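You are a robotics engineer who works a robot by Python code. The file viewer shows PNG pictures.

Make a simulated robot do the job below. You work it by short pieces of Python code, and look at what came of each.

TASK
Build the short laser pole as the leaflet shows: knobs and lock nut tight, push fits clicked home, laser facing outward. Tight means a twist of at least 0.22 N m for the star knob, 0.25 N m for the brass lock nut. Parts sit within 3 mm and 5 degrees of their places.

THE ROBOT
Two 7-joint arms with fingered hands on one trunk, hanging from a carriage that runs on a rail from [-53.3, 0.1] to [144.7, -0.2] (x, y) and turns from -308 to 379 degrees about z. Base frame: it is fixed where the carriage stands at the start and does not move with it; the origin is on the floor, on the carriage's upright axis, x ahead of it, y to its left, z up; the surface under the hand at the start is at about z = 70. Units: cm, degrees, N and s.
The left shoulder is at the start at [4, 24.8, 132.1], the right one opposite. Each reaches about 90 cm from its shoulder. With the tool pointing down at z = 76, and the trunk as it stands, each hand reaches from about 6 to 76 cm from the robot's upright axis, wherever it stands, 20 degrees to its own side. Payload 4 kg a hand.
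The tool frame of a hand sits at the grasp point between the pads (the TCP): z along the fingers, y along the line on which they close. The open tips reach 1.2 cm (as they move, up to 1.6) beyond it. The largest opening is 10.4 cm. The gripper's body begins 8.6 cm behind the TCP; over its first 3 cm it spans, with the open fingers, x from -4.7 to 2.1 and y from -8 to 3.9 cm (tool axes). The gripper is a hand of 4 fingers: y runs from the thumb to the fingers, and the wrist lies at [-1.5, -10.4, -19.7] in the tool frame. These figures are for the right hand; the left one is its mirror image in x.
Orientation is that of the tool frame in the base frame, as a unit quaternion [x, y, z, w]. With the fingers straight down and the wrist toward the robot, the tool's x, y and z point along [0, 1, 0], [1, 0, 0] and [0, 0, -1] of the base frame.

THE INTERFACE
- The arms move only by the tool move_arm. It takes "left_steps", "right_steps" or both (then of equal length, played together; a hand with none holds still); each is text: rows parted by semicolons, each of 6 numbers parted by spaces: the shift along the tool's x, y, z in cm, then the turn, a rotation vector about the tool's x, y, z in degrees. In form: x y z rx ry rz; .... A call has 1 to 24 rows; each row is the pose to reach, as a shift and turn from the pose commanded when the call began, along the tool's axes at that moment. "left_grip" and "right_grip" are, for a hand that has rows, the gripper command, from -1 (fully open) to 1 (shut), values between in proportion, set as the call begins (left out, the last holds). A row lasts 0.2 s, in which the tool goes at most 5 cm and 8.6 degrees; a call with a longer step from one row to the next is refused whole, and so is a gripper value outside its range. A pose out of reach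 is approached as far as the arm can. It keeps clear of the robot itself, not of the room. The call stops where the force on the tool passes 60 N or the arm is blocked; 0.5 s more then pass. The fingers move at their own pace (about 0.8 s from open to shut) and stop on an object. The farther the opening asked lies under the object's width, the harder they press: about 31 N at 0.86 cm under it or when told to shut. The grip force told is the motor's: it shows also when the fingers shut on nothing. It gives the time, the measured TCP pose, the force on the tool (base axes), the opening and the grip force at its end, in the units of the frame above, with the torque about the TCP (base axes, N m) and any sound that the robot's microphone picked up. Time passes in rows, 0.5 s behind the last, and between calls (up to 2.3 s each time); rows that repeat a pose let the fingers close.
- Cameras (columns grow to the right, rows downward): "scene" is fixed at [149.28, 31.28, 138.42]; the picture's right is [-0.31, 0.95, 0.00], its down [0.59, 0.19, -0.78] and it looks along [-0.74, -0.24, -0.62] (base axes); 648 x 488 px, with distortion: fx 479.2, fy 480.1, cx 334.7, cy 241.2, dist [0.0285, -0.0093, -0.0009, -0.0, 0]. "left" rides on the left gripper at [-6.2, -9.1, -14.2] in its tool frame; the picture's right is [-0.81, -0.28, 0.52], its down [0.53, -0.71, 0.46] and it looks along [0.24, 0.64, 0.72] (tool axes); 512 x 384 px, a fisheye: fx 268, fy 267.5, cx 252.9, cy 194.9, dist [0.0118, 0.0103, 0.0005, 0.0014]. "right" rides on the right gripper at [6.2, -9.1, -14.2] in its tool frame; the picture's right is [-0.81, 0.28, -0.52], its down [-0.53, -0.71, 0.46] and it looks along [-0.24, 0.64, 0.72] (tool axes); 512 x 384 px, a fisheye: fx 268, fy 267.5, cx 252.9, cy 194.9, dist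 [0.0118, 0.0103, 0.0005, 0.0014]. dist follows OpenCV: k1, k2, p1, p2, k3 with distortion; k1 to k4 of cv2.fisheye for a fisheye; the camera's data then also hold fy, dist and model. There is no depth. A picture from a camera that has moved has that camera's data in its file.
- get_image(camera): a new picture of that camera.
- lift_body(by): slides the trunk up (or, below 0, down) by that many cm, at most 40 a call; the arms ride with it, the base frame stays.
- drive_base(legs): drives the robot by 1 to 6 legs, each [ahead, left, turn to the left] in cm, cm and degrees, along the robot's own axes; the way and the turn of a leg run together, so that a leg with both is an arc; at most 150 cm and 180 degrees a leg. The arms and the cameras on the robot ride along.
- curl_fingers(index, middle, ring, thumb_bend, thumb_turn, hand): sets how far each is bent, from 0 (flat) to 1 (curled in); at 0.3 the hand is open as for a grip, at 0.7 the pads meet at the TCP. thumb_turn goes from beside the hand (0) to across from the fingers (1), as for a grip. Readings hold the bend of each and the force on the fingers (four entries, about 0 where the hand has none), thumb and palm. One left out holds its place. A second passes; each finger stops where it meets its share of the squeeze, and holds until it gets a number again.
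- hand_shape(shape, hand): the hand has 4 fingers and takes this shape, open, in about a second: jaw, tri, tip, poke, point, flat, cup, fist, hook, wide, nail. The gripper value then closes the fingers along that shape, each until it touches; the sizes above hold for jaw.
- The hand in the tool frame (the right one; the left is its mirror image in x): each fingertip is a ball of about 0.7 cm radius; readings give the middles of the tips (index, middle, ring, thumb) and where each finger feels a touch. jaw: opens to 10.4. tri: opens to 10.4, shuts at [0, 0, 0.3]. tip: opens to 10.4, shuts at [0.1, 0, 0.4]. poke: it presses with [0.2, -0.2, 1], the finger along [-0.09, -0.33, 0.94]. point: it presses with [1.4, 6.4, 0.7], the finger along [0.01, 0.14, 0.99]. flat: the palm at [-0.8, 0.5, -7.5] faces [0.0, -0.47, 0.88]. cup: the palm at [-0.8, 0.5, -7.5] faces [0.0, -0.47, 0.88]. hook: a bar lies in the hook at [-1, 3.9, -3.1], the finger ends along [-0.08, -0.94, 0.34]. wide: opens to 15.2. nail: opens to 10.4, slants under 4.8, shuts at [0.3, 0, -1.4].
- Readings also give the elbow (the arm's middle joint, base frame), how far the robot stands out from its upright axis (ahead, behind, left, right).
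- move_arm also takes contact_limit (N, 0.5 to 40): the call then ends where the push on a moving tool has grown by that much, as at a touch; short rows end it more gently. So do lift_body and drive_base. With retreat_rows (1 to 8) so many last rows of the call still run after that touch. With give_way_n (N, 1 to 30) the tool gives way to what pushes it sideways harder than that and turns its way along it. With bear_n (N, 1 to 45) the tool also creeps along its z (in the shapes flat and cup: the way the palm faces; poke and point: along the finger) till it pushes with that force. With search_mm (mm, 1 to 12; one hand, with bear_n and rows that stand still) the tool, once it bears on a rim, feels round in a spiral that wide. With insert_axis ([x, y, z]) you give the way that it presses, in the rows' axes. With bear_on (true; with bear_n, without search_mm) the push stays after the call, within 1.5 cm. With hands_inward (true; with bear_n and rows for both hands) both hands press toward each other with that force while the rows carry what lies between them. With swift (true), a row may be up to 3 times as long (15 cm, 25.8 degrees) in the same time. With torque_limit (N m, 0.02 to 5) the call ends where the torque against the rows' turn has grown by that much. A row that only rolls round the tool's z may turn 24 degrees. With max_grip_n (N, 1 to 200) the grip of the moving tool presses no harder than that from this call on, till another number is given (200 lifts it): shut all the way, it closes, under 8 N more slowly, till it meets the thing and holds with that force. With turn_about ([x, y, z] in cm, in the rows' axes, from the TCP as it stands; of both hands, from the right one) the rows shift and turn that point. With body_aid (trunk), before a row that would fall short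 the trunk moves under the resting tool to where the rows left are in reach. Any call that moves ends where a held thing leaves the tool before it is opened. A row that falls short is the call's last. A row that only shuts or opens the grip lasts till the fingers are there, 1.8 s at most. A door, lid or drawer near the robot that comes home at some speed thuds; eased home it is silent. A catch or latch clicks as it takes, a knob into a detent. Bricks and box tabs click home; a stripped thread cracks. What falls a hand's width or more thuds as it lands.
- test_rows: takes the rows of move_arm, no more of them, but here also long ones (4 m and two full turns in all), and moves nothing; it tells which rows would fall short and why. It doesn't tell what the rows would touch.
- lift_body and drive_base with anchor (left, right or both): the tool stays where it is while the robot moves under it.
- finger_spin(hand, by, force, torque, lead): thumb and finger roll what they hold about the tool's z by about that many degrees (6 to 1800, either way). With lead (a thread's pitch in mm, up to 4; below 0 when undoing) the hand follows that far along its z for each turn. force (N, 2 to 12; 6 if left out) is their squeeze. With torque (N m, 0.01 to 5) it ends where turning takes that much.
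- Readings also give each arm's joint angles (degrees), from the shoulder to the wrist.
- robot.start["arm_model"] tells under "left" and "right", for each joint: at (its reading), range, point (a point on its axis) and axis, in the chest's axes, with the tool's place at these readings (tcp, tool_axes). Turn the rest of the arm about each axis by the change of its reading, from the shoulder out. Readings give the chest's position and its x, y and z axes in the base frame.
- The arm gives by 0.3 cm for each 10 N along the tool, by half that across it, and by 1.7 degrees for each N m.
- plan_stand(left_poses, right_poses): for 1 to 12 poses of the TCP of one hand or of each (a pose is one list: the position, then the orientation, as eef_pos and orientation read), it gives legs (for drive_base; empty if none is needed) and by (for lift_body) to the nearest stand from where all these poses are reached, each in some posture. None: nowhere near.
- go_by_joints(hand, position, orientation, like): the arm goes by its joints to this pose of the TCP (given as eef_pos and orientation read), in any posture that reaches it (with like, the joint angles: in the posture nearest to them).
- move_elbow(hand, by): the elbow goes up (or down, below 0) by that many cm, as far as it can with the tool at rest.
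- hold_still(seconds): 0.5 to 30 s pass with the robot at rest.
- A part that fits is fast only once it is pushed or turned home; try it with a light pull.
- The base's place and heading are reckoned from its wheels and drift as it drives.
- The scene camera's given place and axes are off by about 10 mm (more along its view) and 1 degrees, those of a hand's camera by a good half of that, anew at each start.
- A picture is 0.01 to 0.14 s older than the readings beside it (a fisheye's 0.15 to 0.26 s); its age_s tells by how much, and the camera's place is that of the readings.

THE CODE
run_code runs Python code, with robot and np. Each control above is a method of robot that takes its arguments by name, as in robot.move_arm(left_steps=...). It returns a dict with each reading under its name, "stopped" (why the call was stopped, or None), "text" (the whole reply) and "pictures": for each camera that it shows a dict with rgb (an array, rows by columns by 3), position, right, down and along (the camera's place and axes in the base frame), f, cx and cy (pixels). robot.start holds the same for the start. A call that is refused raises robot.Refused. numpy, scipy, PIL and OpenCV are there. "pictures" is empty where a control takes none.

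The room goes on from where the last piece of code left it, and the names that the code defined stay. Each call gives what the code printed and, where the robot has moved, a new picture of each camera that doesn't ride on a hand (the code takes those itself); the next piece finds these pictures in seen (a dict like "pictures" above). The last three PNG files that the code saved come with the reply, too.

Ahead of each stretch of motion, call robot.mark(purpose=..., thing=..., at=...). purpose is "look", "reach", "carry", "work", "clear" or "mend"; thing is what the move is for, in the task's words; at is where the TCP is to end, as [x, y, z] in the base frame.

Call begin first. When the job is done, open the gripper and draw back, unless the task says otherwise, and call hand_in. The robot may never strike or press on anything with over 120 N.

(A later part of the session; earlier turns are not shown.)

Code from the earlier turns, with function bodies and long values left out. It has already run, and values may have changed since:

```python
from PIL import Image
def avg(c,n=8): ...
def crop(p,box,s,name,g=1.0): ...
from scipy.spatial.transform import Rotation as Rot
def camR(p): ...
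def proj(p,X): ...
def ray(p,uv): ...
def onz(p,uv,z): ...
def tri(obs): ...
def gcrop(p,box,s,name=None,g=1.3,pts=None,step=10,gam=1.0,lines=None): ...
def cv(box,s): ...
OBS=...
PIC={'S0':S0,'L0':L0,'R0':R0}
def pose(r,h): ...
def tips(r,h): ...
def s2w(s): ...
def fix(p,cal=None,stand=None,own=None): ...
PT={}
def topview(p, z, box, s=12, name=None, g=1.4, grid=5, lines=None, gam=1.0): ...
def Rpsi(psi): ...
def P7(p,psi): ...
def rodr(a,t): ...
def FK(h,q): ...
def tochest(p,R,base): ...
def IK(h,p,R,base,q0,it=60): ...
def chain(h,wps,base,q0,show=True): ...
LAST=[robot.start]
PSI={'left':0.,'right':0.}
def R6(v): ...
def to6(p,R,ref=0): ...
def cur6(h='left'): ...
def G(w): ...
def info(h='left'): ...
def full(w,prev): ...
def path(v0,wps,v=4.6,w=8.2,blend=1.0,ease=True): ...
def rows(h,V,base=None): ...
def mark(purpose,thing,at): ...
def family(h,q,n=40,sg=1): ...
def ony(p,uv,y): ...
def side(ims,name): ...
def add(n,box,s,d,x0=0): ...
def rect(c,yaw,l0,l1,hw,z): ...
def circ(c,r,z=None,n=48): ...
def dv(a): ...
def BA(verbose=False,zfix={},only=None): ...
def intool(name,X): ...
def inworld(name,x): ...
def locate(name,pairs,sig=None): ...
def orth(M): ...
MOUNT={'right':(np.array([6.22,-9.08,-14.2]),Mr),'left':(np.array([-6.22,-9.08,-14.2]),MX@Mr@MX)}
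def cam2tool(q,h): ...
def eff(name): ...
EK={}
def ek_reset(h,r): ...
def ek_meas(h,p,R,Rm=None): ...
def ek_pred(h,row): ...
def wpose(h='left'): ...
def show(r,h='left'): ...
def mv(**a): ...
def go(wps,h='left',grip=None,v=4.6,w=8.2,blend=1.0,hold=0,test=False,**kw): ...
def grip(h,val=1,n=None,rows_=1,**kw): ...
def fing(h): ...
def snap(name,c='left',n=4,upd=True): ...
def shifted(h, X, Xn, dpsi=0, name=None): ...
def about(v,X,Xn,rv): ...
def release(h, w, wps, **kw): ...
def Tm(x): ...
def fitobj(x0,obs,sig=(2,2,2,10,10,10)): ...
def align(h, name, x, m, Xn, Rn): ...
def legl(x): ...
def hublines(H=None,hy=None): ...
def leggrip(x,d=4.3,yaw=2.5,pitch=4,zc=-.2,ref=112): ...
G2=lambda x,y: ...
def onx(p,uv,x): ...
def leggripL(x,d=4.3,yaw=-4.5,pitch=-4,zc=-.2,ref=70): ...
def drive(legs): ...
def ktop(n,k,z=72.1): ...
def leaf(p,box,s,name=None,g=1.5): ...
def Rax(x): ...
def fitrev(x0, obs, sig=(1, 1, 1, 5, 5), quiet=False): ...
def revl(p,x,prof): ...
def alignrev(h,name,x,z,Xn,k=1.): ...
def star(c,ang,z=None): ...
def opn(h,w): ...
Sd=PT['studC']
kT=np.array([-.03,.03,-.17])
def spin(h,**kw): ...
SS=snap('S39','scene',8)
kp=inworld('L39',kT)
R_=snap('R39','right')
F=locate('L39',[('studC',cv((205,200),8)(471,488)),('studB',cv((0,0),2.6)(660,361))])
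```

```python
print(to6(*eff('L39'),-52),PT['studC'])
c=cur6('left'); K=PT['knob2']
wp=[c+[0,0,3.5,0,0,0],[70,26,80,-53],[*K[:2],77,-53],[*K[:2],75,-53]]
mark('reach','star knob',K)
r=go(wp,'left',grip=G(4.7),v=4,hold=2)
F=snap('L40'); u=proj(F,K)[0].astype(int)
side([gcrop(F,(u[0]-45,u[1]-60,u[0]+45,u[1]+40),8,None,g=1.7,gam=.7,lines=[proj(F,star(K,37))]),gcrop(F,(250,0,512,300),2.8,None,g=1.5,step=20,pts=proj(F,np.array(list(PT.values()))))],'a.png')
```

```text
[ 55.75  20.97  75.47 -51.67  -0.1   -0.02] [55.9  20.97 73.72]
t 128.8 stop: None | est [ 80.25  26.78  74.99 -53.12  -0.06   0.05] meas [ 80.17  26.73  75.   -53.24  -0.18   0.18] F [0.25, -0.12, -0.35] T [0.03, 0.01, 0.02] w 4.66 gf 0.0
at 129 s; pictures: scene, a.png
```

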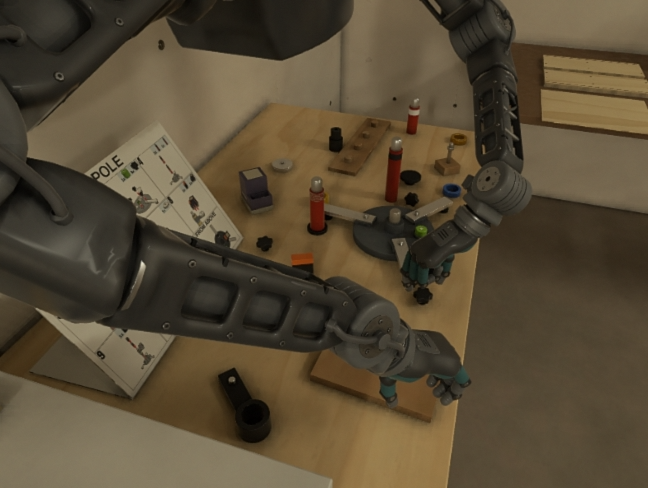

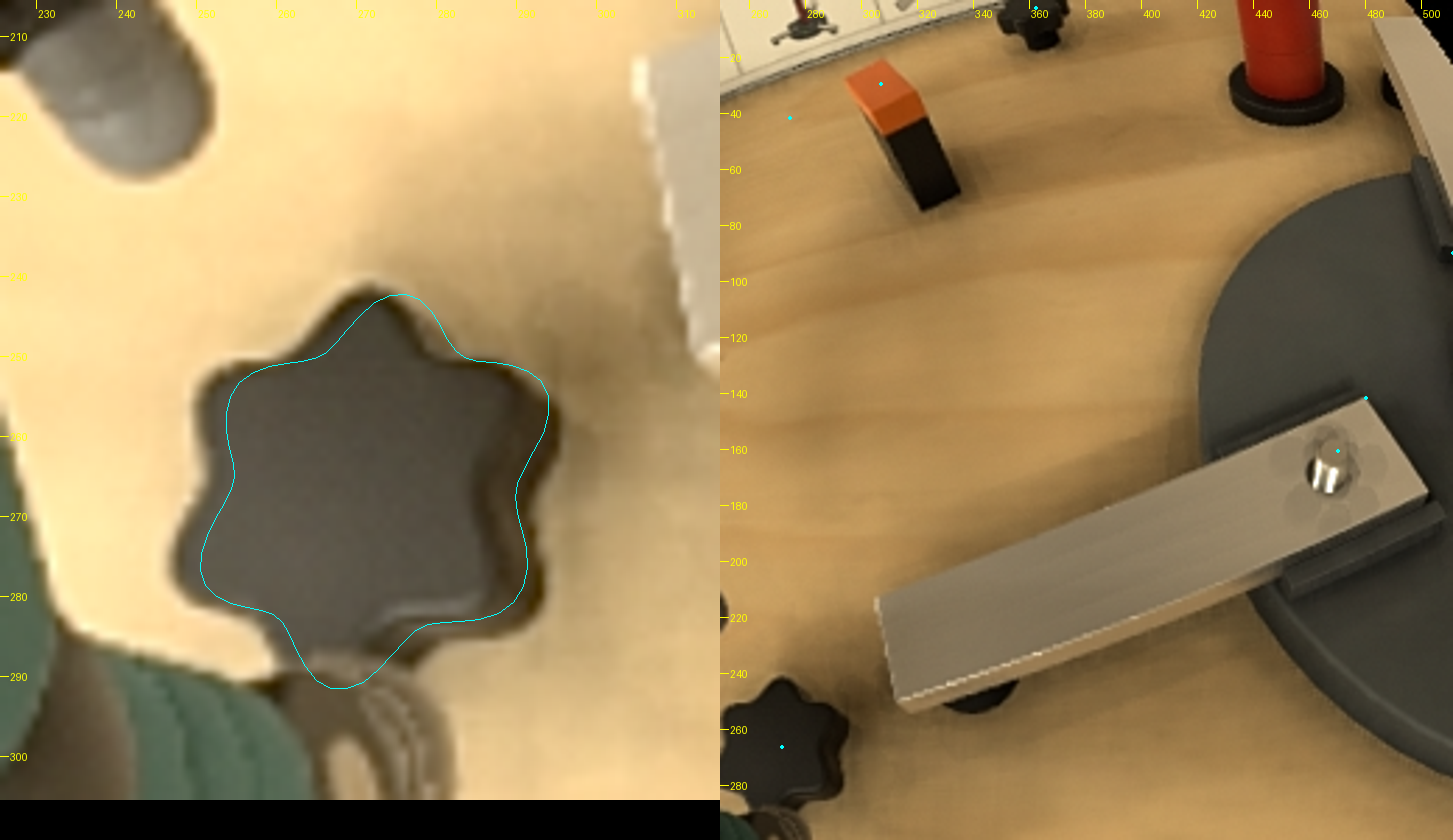

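```python
f=cv((u[0]-45,u[1]-60),8); K2=onz(F,f(343,488),72.1); print(K2,K)
OBS['knob2'].append(('L40',f(343,488))); add('L40',(250,0),2.8,{'studA':(1336,449)},720)
g=np.r_[K2[:2],71.95,-53,0,0]
r=go([g],'left',v=1.6); assert not r['stopped']
r=grip('left',1,10,rows_=2); assert 2.6<r['left_grip_width']<3.1
F=snap('L41'); A_=gcrop(F,(205,200,305,300),6,None,g=1.7,gam=.7,lines=[proj(F,star(K2,37))])
c=cur6('left'); Sd=PT['studC']; a=np.r_[Sd[:2],78.8,-28,0,0]
wp=[c+[0,0,6,0,0,0],[66,25,81,-40],a]
mark('carry','star knob',a-[0,0,3.3,0,0,0]); r=go(wp,'left',v=4,hold=2); fing('left')
F=snap('L42'); kp=inworld('L42',kT)
side([A_,gcrop(F,(215,205,315,305),9,None,g=1.5,gam=.7,pts=proj(F,Sd),lines=[proj(F,star(kp,37+25)),proj(F,circ(Sd,.45,72.85))])],'a.png')
```

```text
[80.55 26.9  72.1 ] [80.29 26.86 72.1 ]
t 129.6 stop: None | est [ 80.54  26.85  71.93 -53.07  -0.05   0.05] meas [ 80.5   26.74  71.89 -53.24  -0.18   0.18] F [-0.9, -0.3, 0.1] T [0.0, 0.01, 0.05] w 4.66 gf 0.1
t 131.3 stop: None | est [ 80.52  26.83  71.92 -53.1   -0.08   0.07] meas [ 80.45  26.75  71.89 -53.24  -0.18   0.18] F [0.03, 0.03, 0.0] T [0.01, 0.0, 0.01] w 2.8 gf 10.1
   tips [[-0.12, 2.06, 0.45], [0.76, -0.32, -5.41], [2.56, -0.65, -6.22], [-0.05, -2.11, 0.29]] ff [9.0, 0.0, 0.1, 0.1, 9.0, 0.0] touch [[-0.1, 1.68, 0.33], None, None, [0.07, -1.69, 0.29]]
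t 133.8 stop: None | est [ 55.9   20.96  78.77 -28.01   0.06  -0.03] meas [ 55.92  20.94  78.72 -28.1    0.31  -0.08] F [-0.47, -0.21, -0.19] T [0.0, 0.0, -0.01] w 2.78 gf 10.1
   tips [[-0.12, 2.06, 0.45], [0.82, -0.18, -5.77], [2.45, -0.41, -6.47], [-0.05, -2.11, 0.29]] ff [9.0, 0.1, 0.0, 0.0, 9.0, 0.0] touch [[-0.13, 1.61, 0.43], None, None, [0.01, -1.58, 0.29]]
at 134 s; pictures: scene, a.png
```

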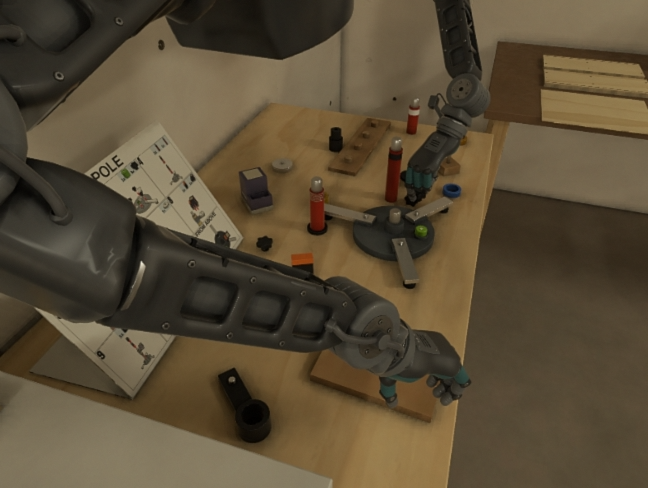

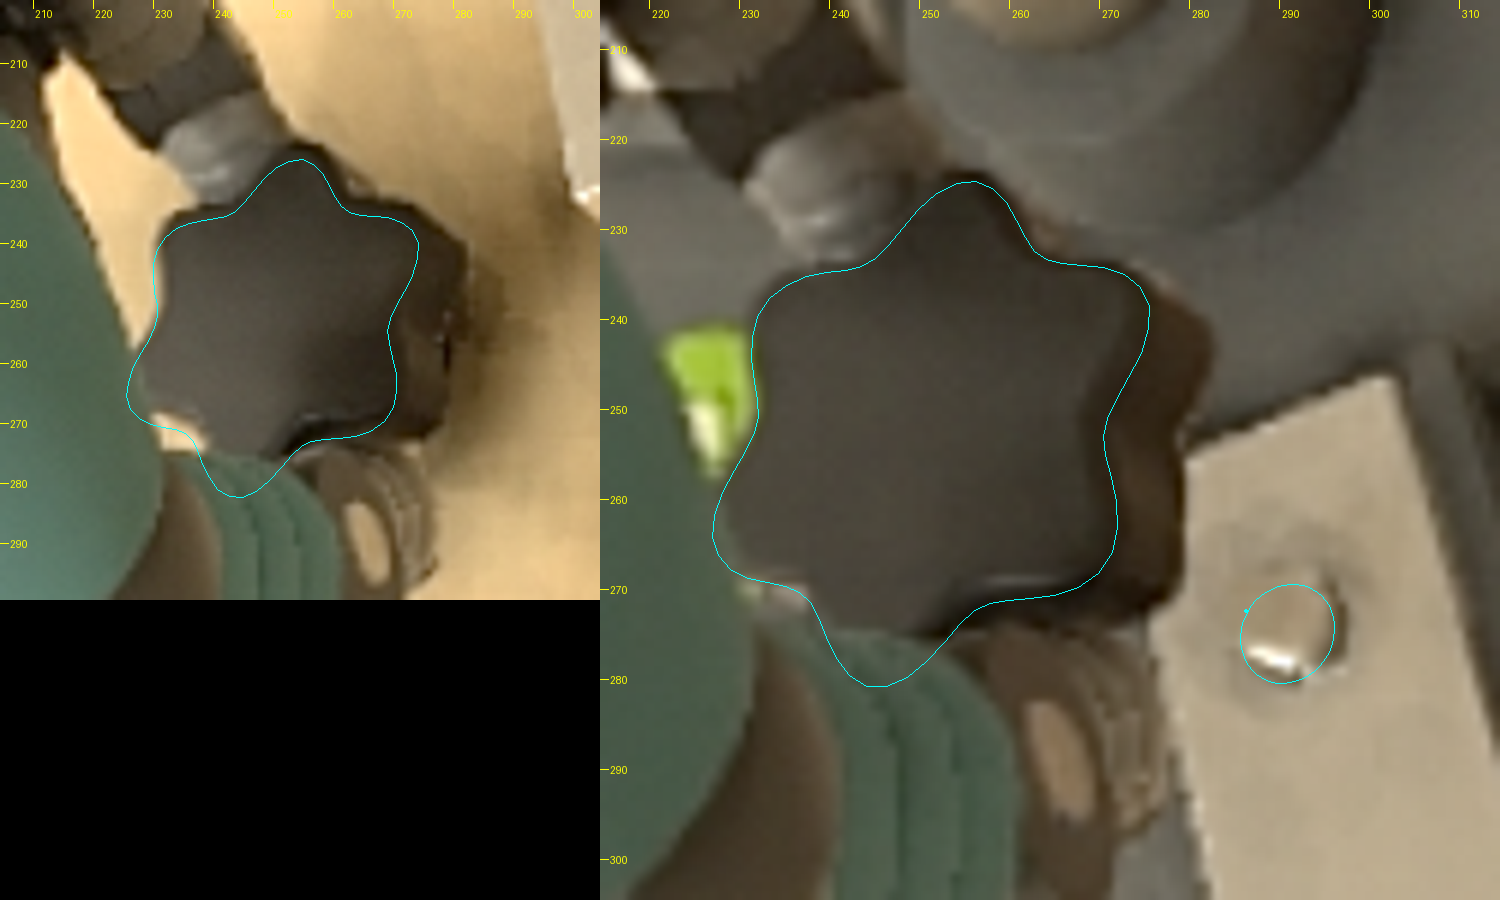

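```python
def ecrop(p,box,s,name=None,lo=1,hi=99,**kw):
    a=p['rgb'][box[1]:box[3],box[0]:box[2]].mean(2); l,h_=np.percentile(a,[lo,hi]); q=dict(p); q['rgb']=np.clip((p['rgb']-l)/(h_-l),0,1)*255
    return gcrop(q,box,s,name,g=1,**kw)
F=snap('L42',n=12,upd=False); PIC['L42']['own']=np.zeros(6)
tp_,R_,_=EK['left']; p=PIC['L42']; p['own']=np.r_[tp_+R_.apply(MOUNT['left'][0])-p['position'],np.degrees(Rot.from_matrix(R_.as_matrix()@MOUNT['left'][1]@camR(p).T).as_rotvec())]; F=fix(p)
SS=snap('S42','scene',8)
side([ecrop(F,(279,260,304,288),26,lo=3,hi=95,step=5),ecrop(F,(220,218,288,282),12,lo=2,hi=75)],'a.png')
gcrop(SS,(395,175,440,225),16,'b.png',g=2,lines=[proj(SS,star(kp,2)),proj(SS,circ(kp,.8,kp[2]-2.1))],pts=proj(SS,Sd))
```

```text
at 134 s; pictures: a.png, b.png
```

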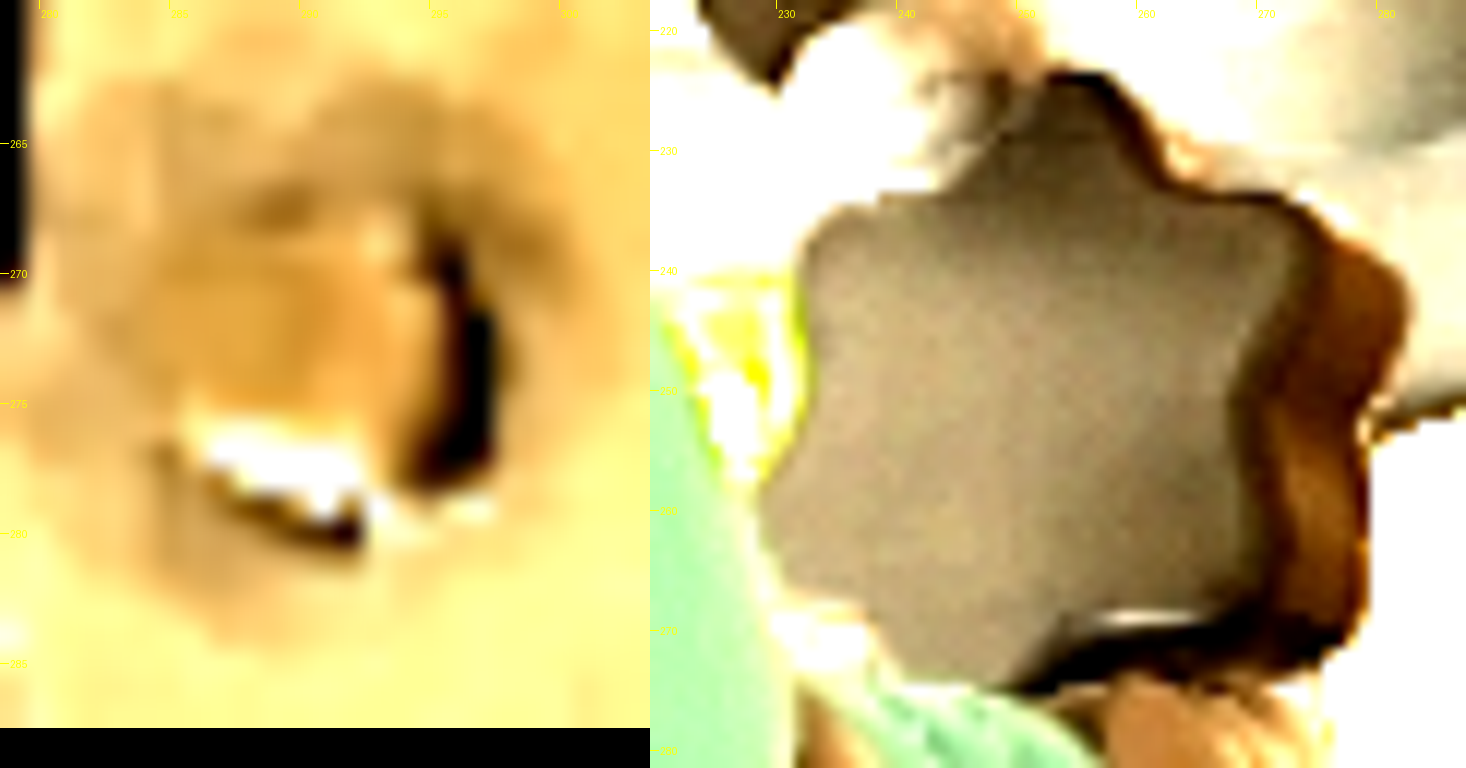

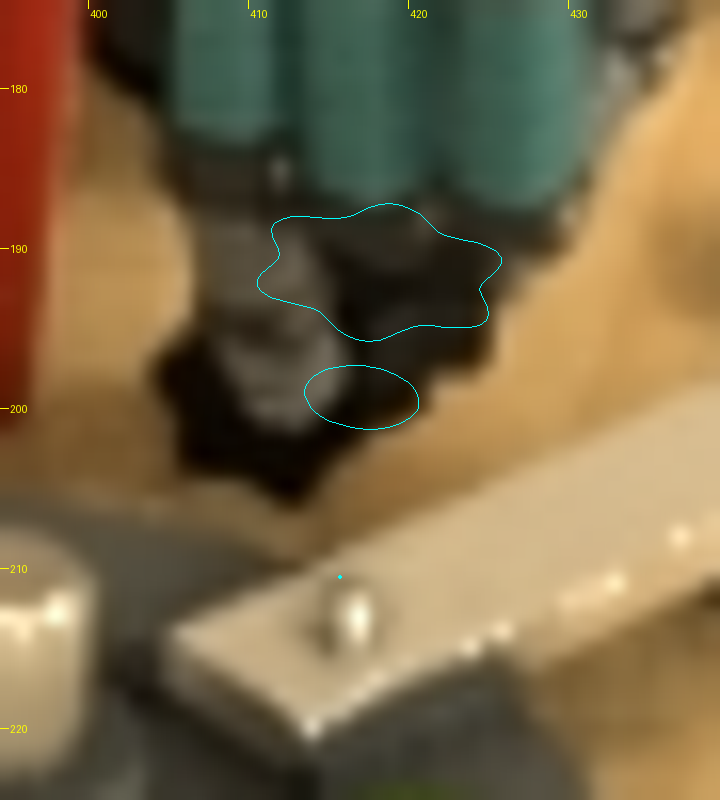

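```python
kp=inworld('L42',kT); sd=onz(F,(287.4,272.1),73.72); kk=onz(F,proj(F,kp)[0]+[-.5,-.6],kp[2]); print(sd,kk)
c=cur6('left'); a=c.copy(); a[:2]+=(sd-kk)[:2]; a[2]=76.2; a[4:]=0; b=a.copy(); b[2]=74.9
r=go([a],'left',v=1.3)
r=go([b],'left',v=.2,contact_limit=4); fing('left')
F=snap('L43'); SS=snap('S43','scene',8); kp=inworld('L43',kT)
side([gcrop(F,(205,200,305,300),8,None,g=1.7,gam=.7,lines=[proj(F,star(kp,2))]),gcrop(SS,(395,185,440,230),16,None,g=2,pts=proj(SS,Sd))],'a.png')
```

```text
[55.83 20.9  73.72] [55.98 20.92 78.93]
t 134.7 stop: None | est [ 55.78  20.95  76.17 -28.03   0.05  -0.02] meas [ 55.85  20.95  76.08 -28.1    0.31  -0.08] F [-0.4, 0.5, 0.8] T [0.03, 0.04, -0.03] w 2.81 gf 10.0
t 136.5 stop: stopped in row 7 (left hand): the force on the tool changed by as much as was asked; the commanded pose now lies on the row's line, as far along as the tool got | est [ 55.87  20.93  75.55 -28.1    0.31  -0.08] meas [ 55.87  20.93  75.55 -28.1    0.31  -0.08] F [-0.3, 0.1, 2.4] T [0.01, 0.02, -0.02] w 2.8 gf 10.2
    {'stopped in row 7 (left hand)': "the force on the tool changed by as much as was asked; the commanded pose now lies on the row's line, as far along as the tool got"}
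   tips [[-0.02, 2.02, 0.39], [0.82, -0.18, -5.77], [2.45, -0.41, -6.47], [0.05, -2.27, 0.35]] ff [9.4, 0.0, 0.0, 0.0, 9.5, 0.1] touch [[-0.01, 1.49, 0.39], None, None, [0.02, -1.73, 0.26]]
at 136 s; pictures: scene, a.png
```

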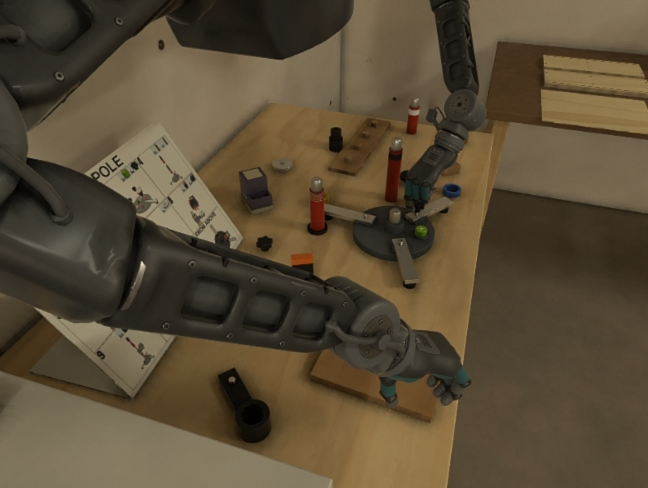

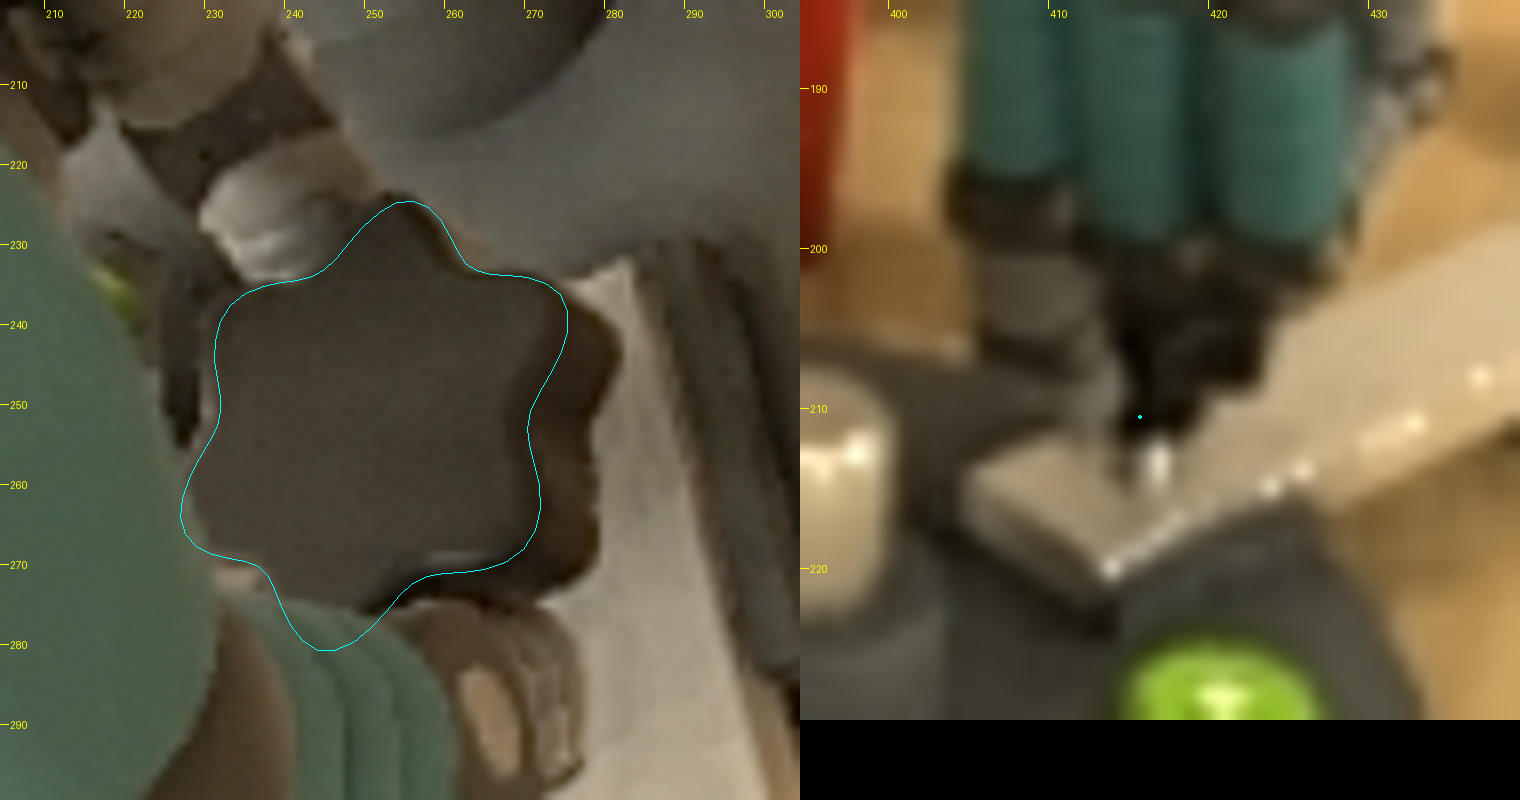

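```python
def turn(h,deg,step=12,dz=0,hold=0,**kw):
    n=int(np.ceil(abs(deg)/step)); s='; '.join('0 0 %.3f 0 0 %.2f'%(dz*min(i,n)/n,deg*min(i,n)/n) for i in range(1,n+1+hold))
    r=mv(**{h+'_steps':s},**kw); PSI[h]-=deg; show(r,h); return r
print(robot.test_rows(left_steps='0 0 0 0 0 40; 0 0 0 0 0 60; 0 0 0 0 0 80; 0 0 0 0 0 100; 0 0 0 0 0 120')['text'].split('\n')[0])
mark('work','star knob',cur6('left')-[0,0,.7,0,0,0])
r=turn('left',80,step=8,bear_n=4,torque_limit=0.15); fing('left'); print(r['left_joint angles'])
F=snap('L44'); SS=snap('S44','scene',8); kp=inworld('L44',kT)
side([gcrop(F,(205,200,305,300),8,None,g=1.7,gam=.7,lines=[proj(F,star(kp,2-80))]),gcrop(SS,(395,185,440,230),16,None,g=2,pts=proj(SS,Sd))],'a.png')
```

```text
every row is in reach
t 138.8 stop: None | est [  55.87   20.97   75.25 -107.91    0.29   -0.39] meas [  55.87   20.97   75.25 -107.91    0.29   -0.39] F [0.5, -0.4, -1.0] T [0.0, -0.02, 0.0] w 2.73 gf 9.8
   tips [[-0.02, 2.02, 0.39], [0.82, -0.18, -5.77], [2.45, -0.41, -6.47], [0.05, -2.27, 0.35]] ff [9.5, 0.1, 0.1, 0.0, 9.1, 0.1] touch [[-0.01, 1.52, 0.43], None, None, [0.02, -1.59, 0.29]]
[48.6, 45.4, -106.3, 105.4, 75.7, -80.1, -130.3]
at 139 s; pictures: scene, a.png
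```

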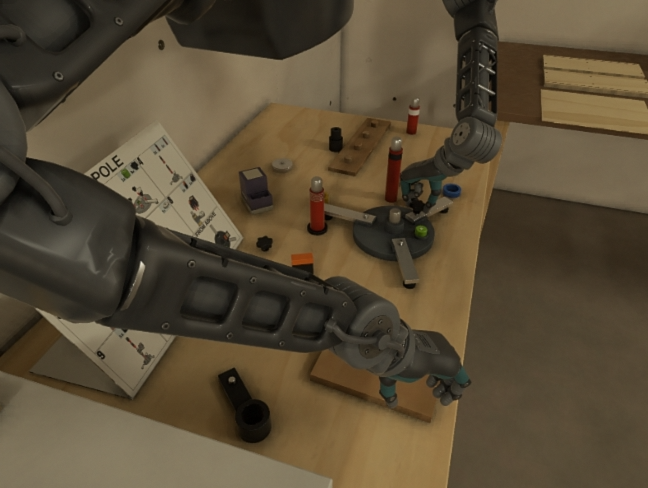

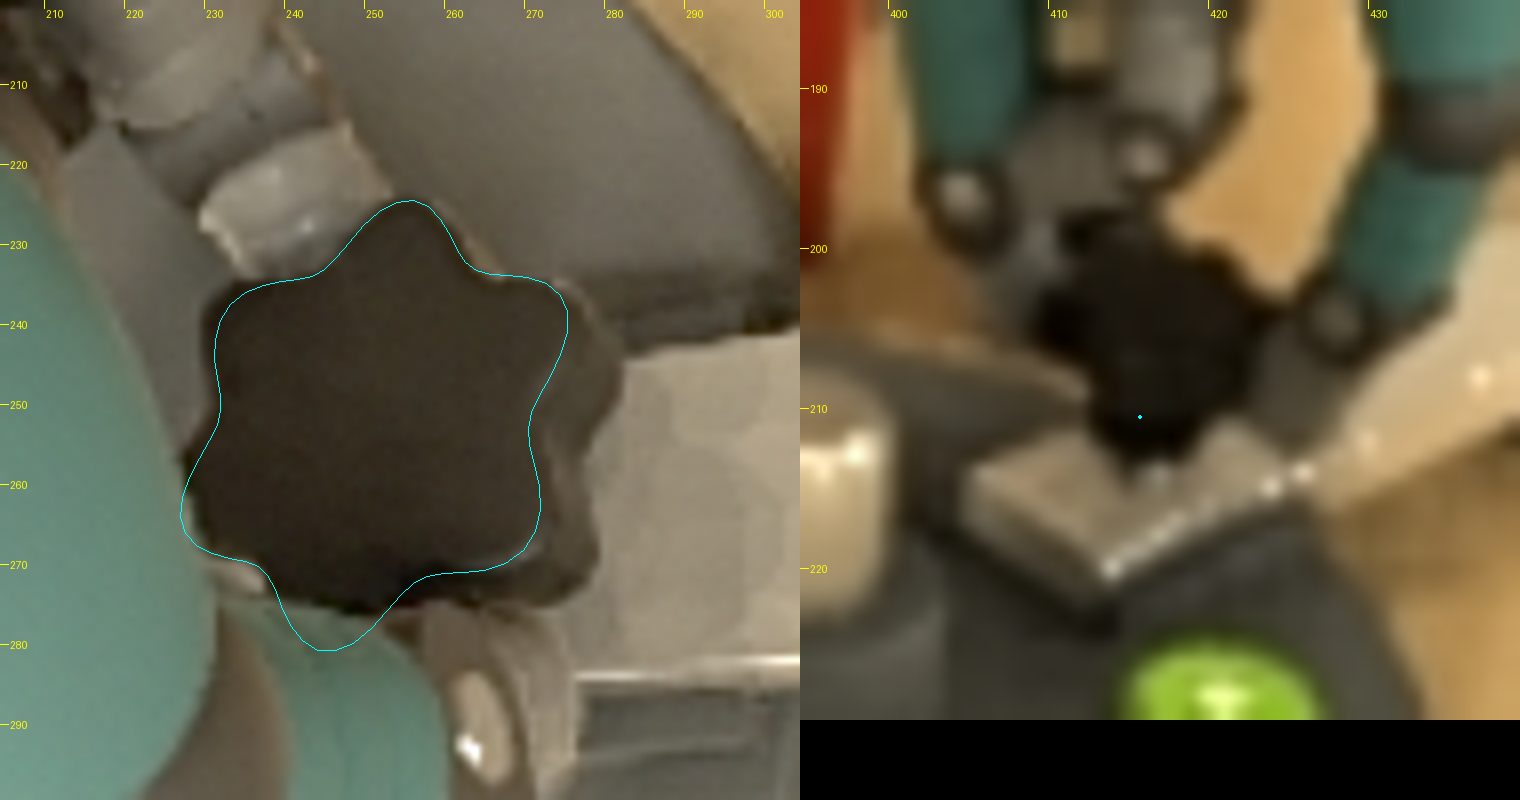

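```python
r=mv(left_steps='0 0 -0.1 0 0 0; 0 0 -0.2 0 0 0; 0 0 -0.3 0 0 0',contact_limit=2.5); show(r); fing('left')
SS=snap('S45','scene',8); gcrop(SS,(395,185,440,230),16,'a.png',g=2,pts=proj(SS,Sd))
```

```text
t 139.7 stop: None | est [  55.9    21.03   75.6  -107.9     0.25   -0.4 ] meas [  55.88   21.11   75.56 -107.91    0.3    -0.28] F [-0.4, 0.3, -0.1] T [0.0, 0.0, -0.01] w 2.73 gf 10.1
   tips [[-0.02, 2.02, 0.39], [0.82, -0.18, -5.77], [2.45, -0.41, -6.47], [0.05, -2.27, 0.35]] ff [9.4, 0.0, 0.1, 0.0, 9.5, 0.0] touch [[0.04, 1.54, 0.36], None, None, [-0.03, -1.7, 0.33]]
at 140 s; pictures: scene, a.png
```

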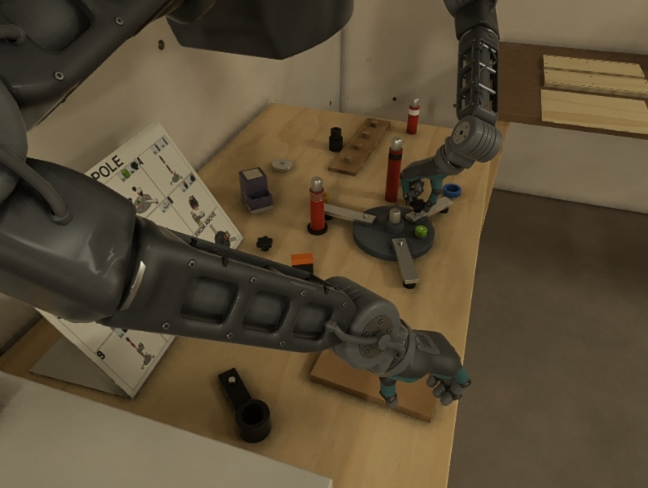

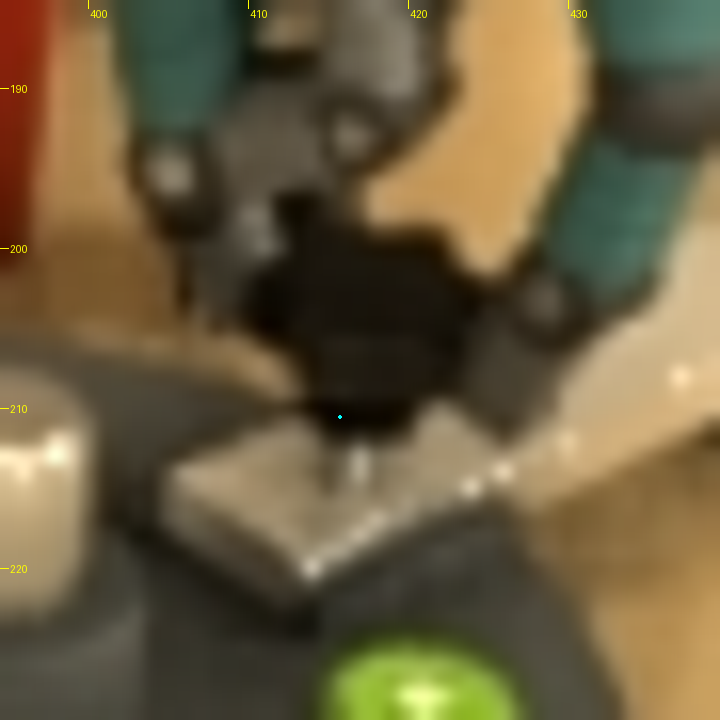

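```python
r=mv(left_steps='; '.join('0 0 %.2f 0 0 0'%z for z in np.arange(1,8)*.15),contact_limit=6); show(r); fing('left')
F=snap('L46'); SS=snap('S46','scene',8); kp=inworld('L46',kT)
side([gcrop(F,(205,200,305,300),8,None,g=1.7,gam=.7,lines=[proj(F,star(kp,2-80))]),gcrop(SS,(395,185,440,230),16,None,g=2,pts=proj(SS,Sd))],'a.png')
```

```text
t 141.1 stop: stopped in row 4 (left hand): the force on the tool changed by as much as was asked; the commanded pose now lies on the row's line, as far along as the tool got | est [  55.77   21.03   75.43 -107.8     0.19   -0.26] meas [  55.77   21.03   75.43 -107.8     0.19   -0.26] F [0.3, -0.2, 2.9] T [0.01, 0.02, 0.01] w 2.73 gf 9.6
    {'stopped in row 4 (left hand)': "the force on the tool changed by as much as was asked; the commanded pose now lies on the row's line, as far along as the tool got"}
   tips [[-0.04, 1.89, 0.23], [0.82, -0.18, -5.77], [2.45, -0.41, -6.47], [0.05, -2.27, 0.35]] ff [10.0, 0.0, 0.0, 0.0, 9.7, 0.0] touch [[0.04, 1.5, 0.41], None, None, [0.0, -1.72, 0.22]]
at 141 s; pictures: scene, a.png
```

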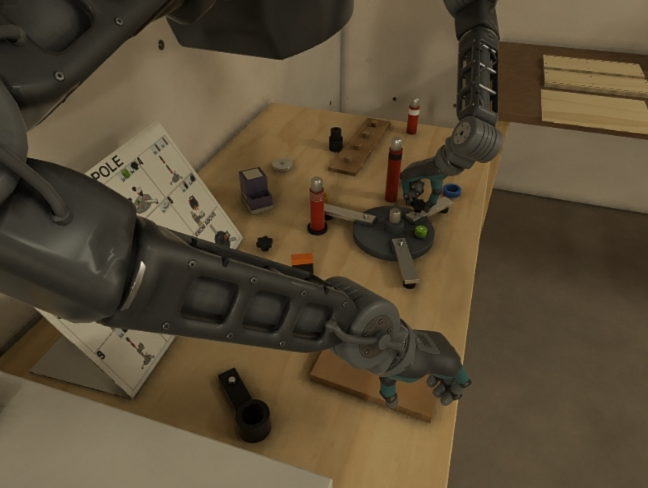

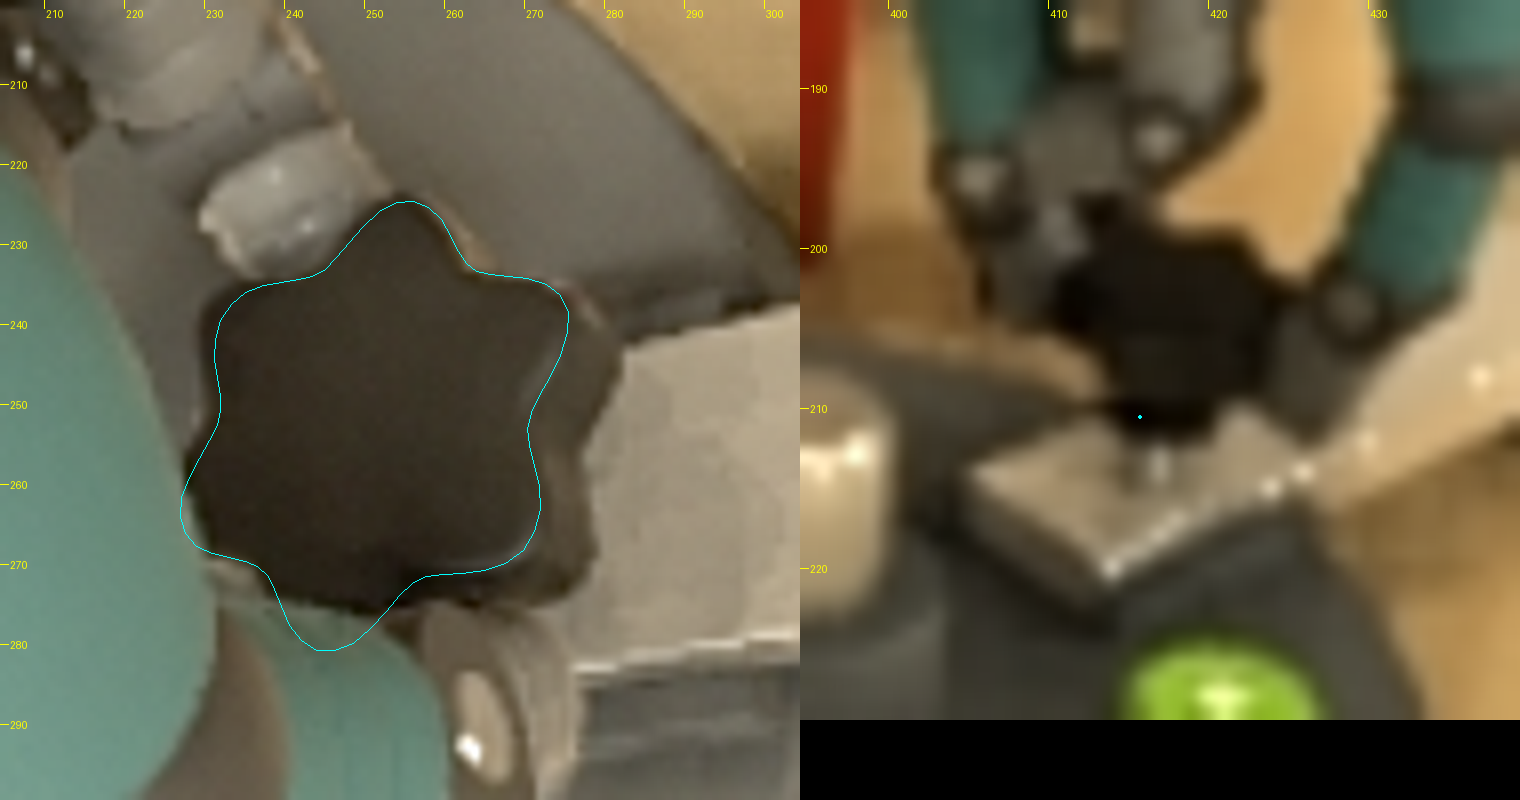

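```python
import inspect
print(cur6('left'),cur6('right'))
```

```text
[  55.73   21.07   75.53 -107.85    0.14   -0.3 ] [108.98  29.14  81.92 130.34   0.16  -0.17]
at 141 s; pictures: none, as the robot has not moved
```

```python
s=snap('s_c0','scene',6); l=snap('l_c0','left',4,upd=False)
gcrop(s,(380,130,460,200),12,'a.png',g=1.3)
gcrop(l,(0,0,512,384),2,'b.png',g=1.2,step=50)
Image.fromarray(s['rgb']).resize((1296,976),Image.BICUBIC).save('c.png')
print(LAST[0]['text'])
print(proj(s,np.array([[55.9,20.97,73.72],[55.9,20.97,72.85]])))
```

```text
Traceback (most recent call last):
  File "code93", line 4, in <module>
    Image.fromarray(s['rgb']).resize((1296,976),Image.BICUBIC).save('c.png')
    ~~~~~~~~~~~~~~~^^^^^^^^^^
TypeError: Cannot handle this data type: (1, 1, 3), <f4
at 141 s; pictures: a.png, b.png
```

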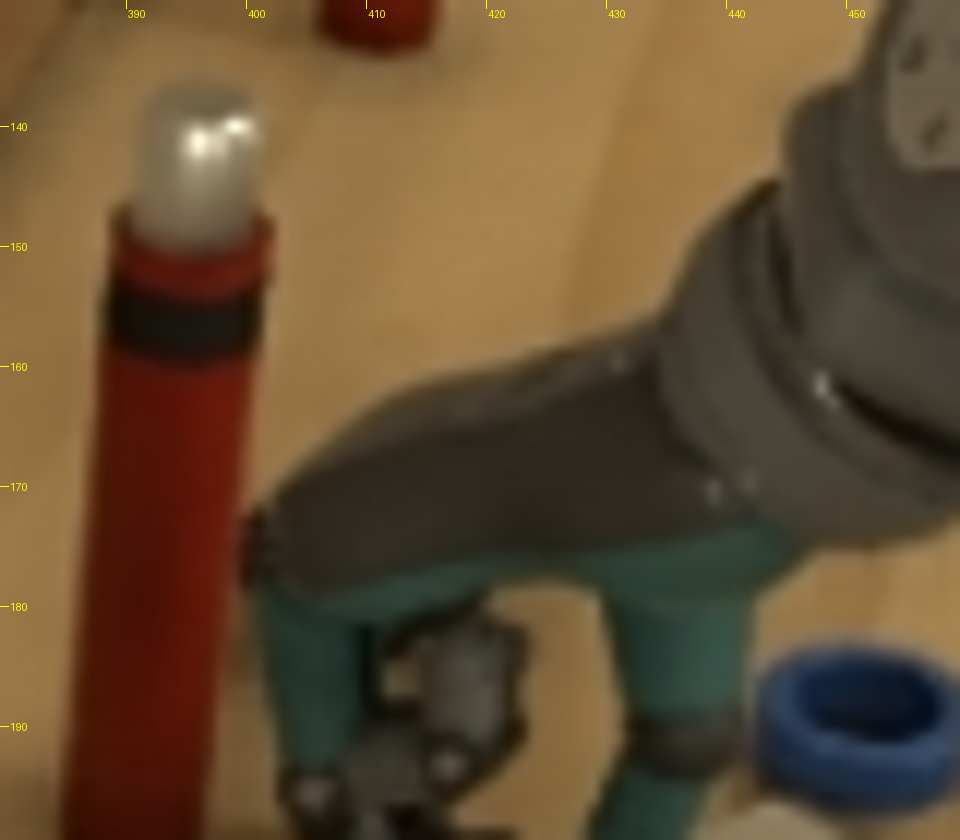

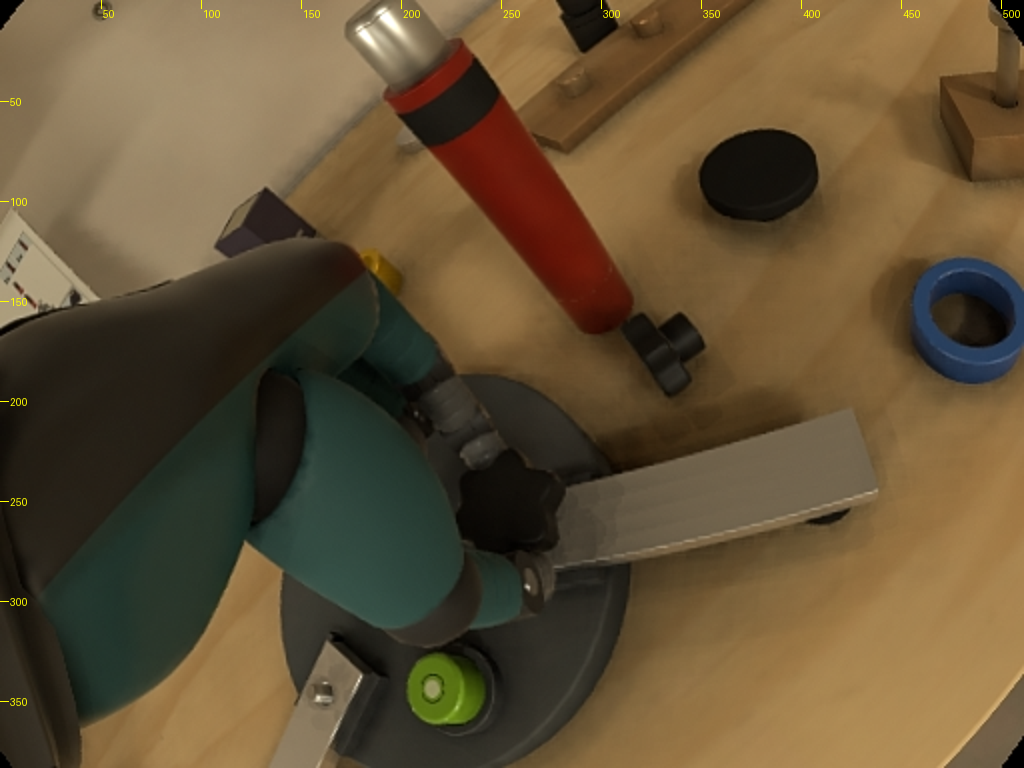

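```python
P=proj(s,np.array([[55.9,20.97,73.72],[55.9,20.97,72.85]])); print(P)
gcrop(s,(392,200,442,250),18,'a.png',g=1.6,gam=0.8,pts=P,step=5)
gcrop(s,(0,0,648,488),2,'c.png',g=1.1,step=50)
print(LAST[0]['text'])
```

```text
[[415.73 210.56]
 [415.3  213.64]]
t: 141.1
left_eef_pos: [55.68, 21.15, 75.43]
left_orientation: [0.988, -0.156, 0.002, -0.002]
left_ft_force: [0.3, -0.2, 2.9]
left_torque: [0.01, 0.02, 0.01]
left_grip_width: 2.73
left_grasp_force: 9.6
left_shape: tip
left_bend: [0.6, 1.0, 1.0, 0.59, 1.0]
left_finger forces: [10.0, 0.0, 0.0, 0.0, 9.7, 0.0]
left_fingertips: [[-0.04, 1.89, 0.23], [0.82, -0.18, -5.77], [2.45, -0.41, -6.47], [0.05, -2.27, 0.35]]
left_touch: [[0.04, 1.5, 0.41], -, -, [0.0, -1.72, 0.22]]
left_joint angles: [48.7, 45.5, -106.1, 105.5, 75.9, -80.3, -130.3]
left_elbow: [32.14, 23.37, 115.41]
right_eef_pos: [108.98, 29.12, 81.94]
right_orientation: [-0.344, 0.939, 0.001, 0.002]
right_ft_force: [-1.2, -0.3, 0.3]
right_torque: [-0.01, -0.02, 0.03]
right_grip_width: 4.74
right_grasp_force: 0.1
right_shape: jaw
right_bend: [0.51, 0.52, 0.52, 0.51, 1.0]
right_finger forces: [0.1, 0.1, 0.1, 0.0, 0.0, 0.0]
right_fingertips: [[0.58, 3.15, 0.38], [-1.07, 3.11, 0.38], [-2.68, 3.13, -0.03], [0.0, -3.18, 0.31]]
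right_joint angles: [-19.9, 82.1, -35.3, 121.1, 29.8, -14.5, 21.5]
right_elbow: [134.18, 2.83, 125.64]
left joints allow a turn about the tool's z of: [100.0, -110.0]
trunk travel left (down, up): [-44.5, 31.8]
robot x, y, heading: [77.47, -0.31, 88.5]
stands out: [36.9, 9.4, 53.4, 64.1]
chest position: [77.35, -0.01, 132.22]
chest axes: [[0.0263, 0.9997, 0.0], [-0.9997, 0.0263, 0.0001], [0.0001, 0.0, 1.0]]
stops so far: 2
stopped in row 4 (left hand): the force on the tool changed by as much as was asked; the commanded pose now lies on the row's line, as far along as the tool got
at 141 s; pictures: a.png, c.png
```

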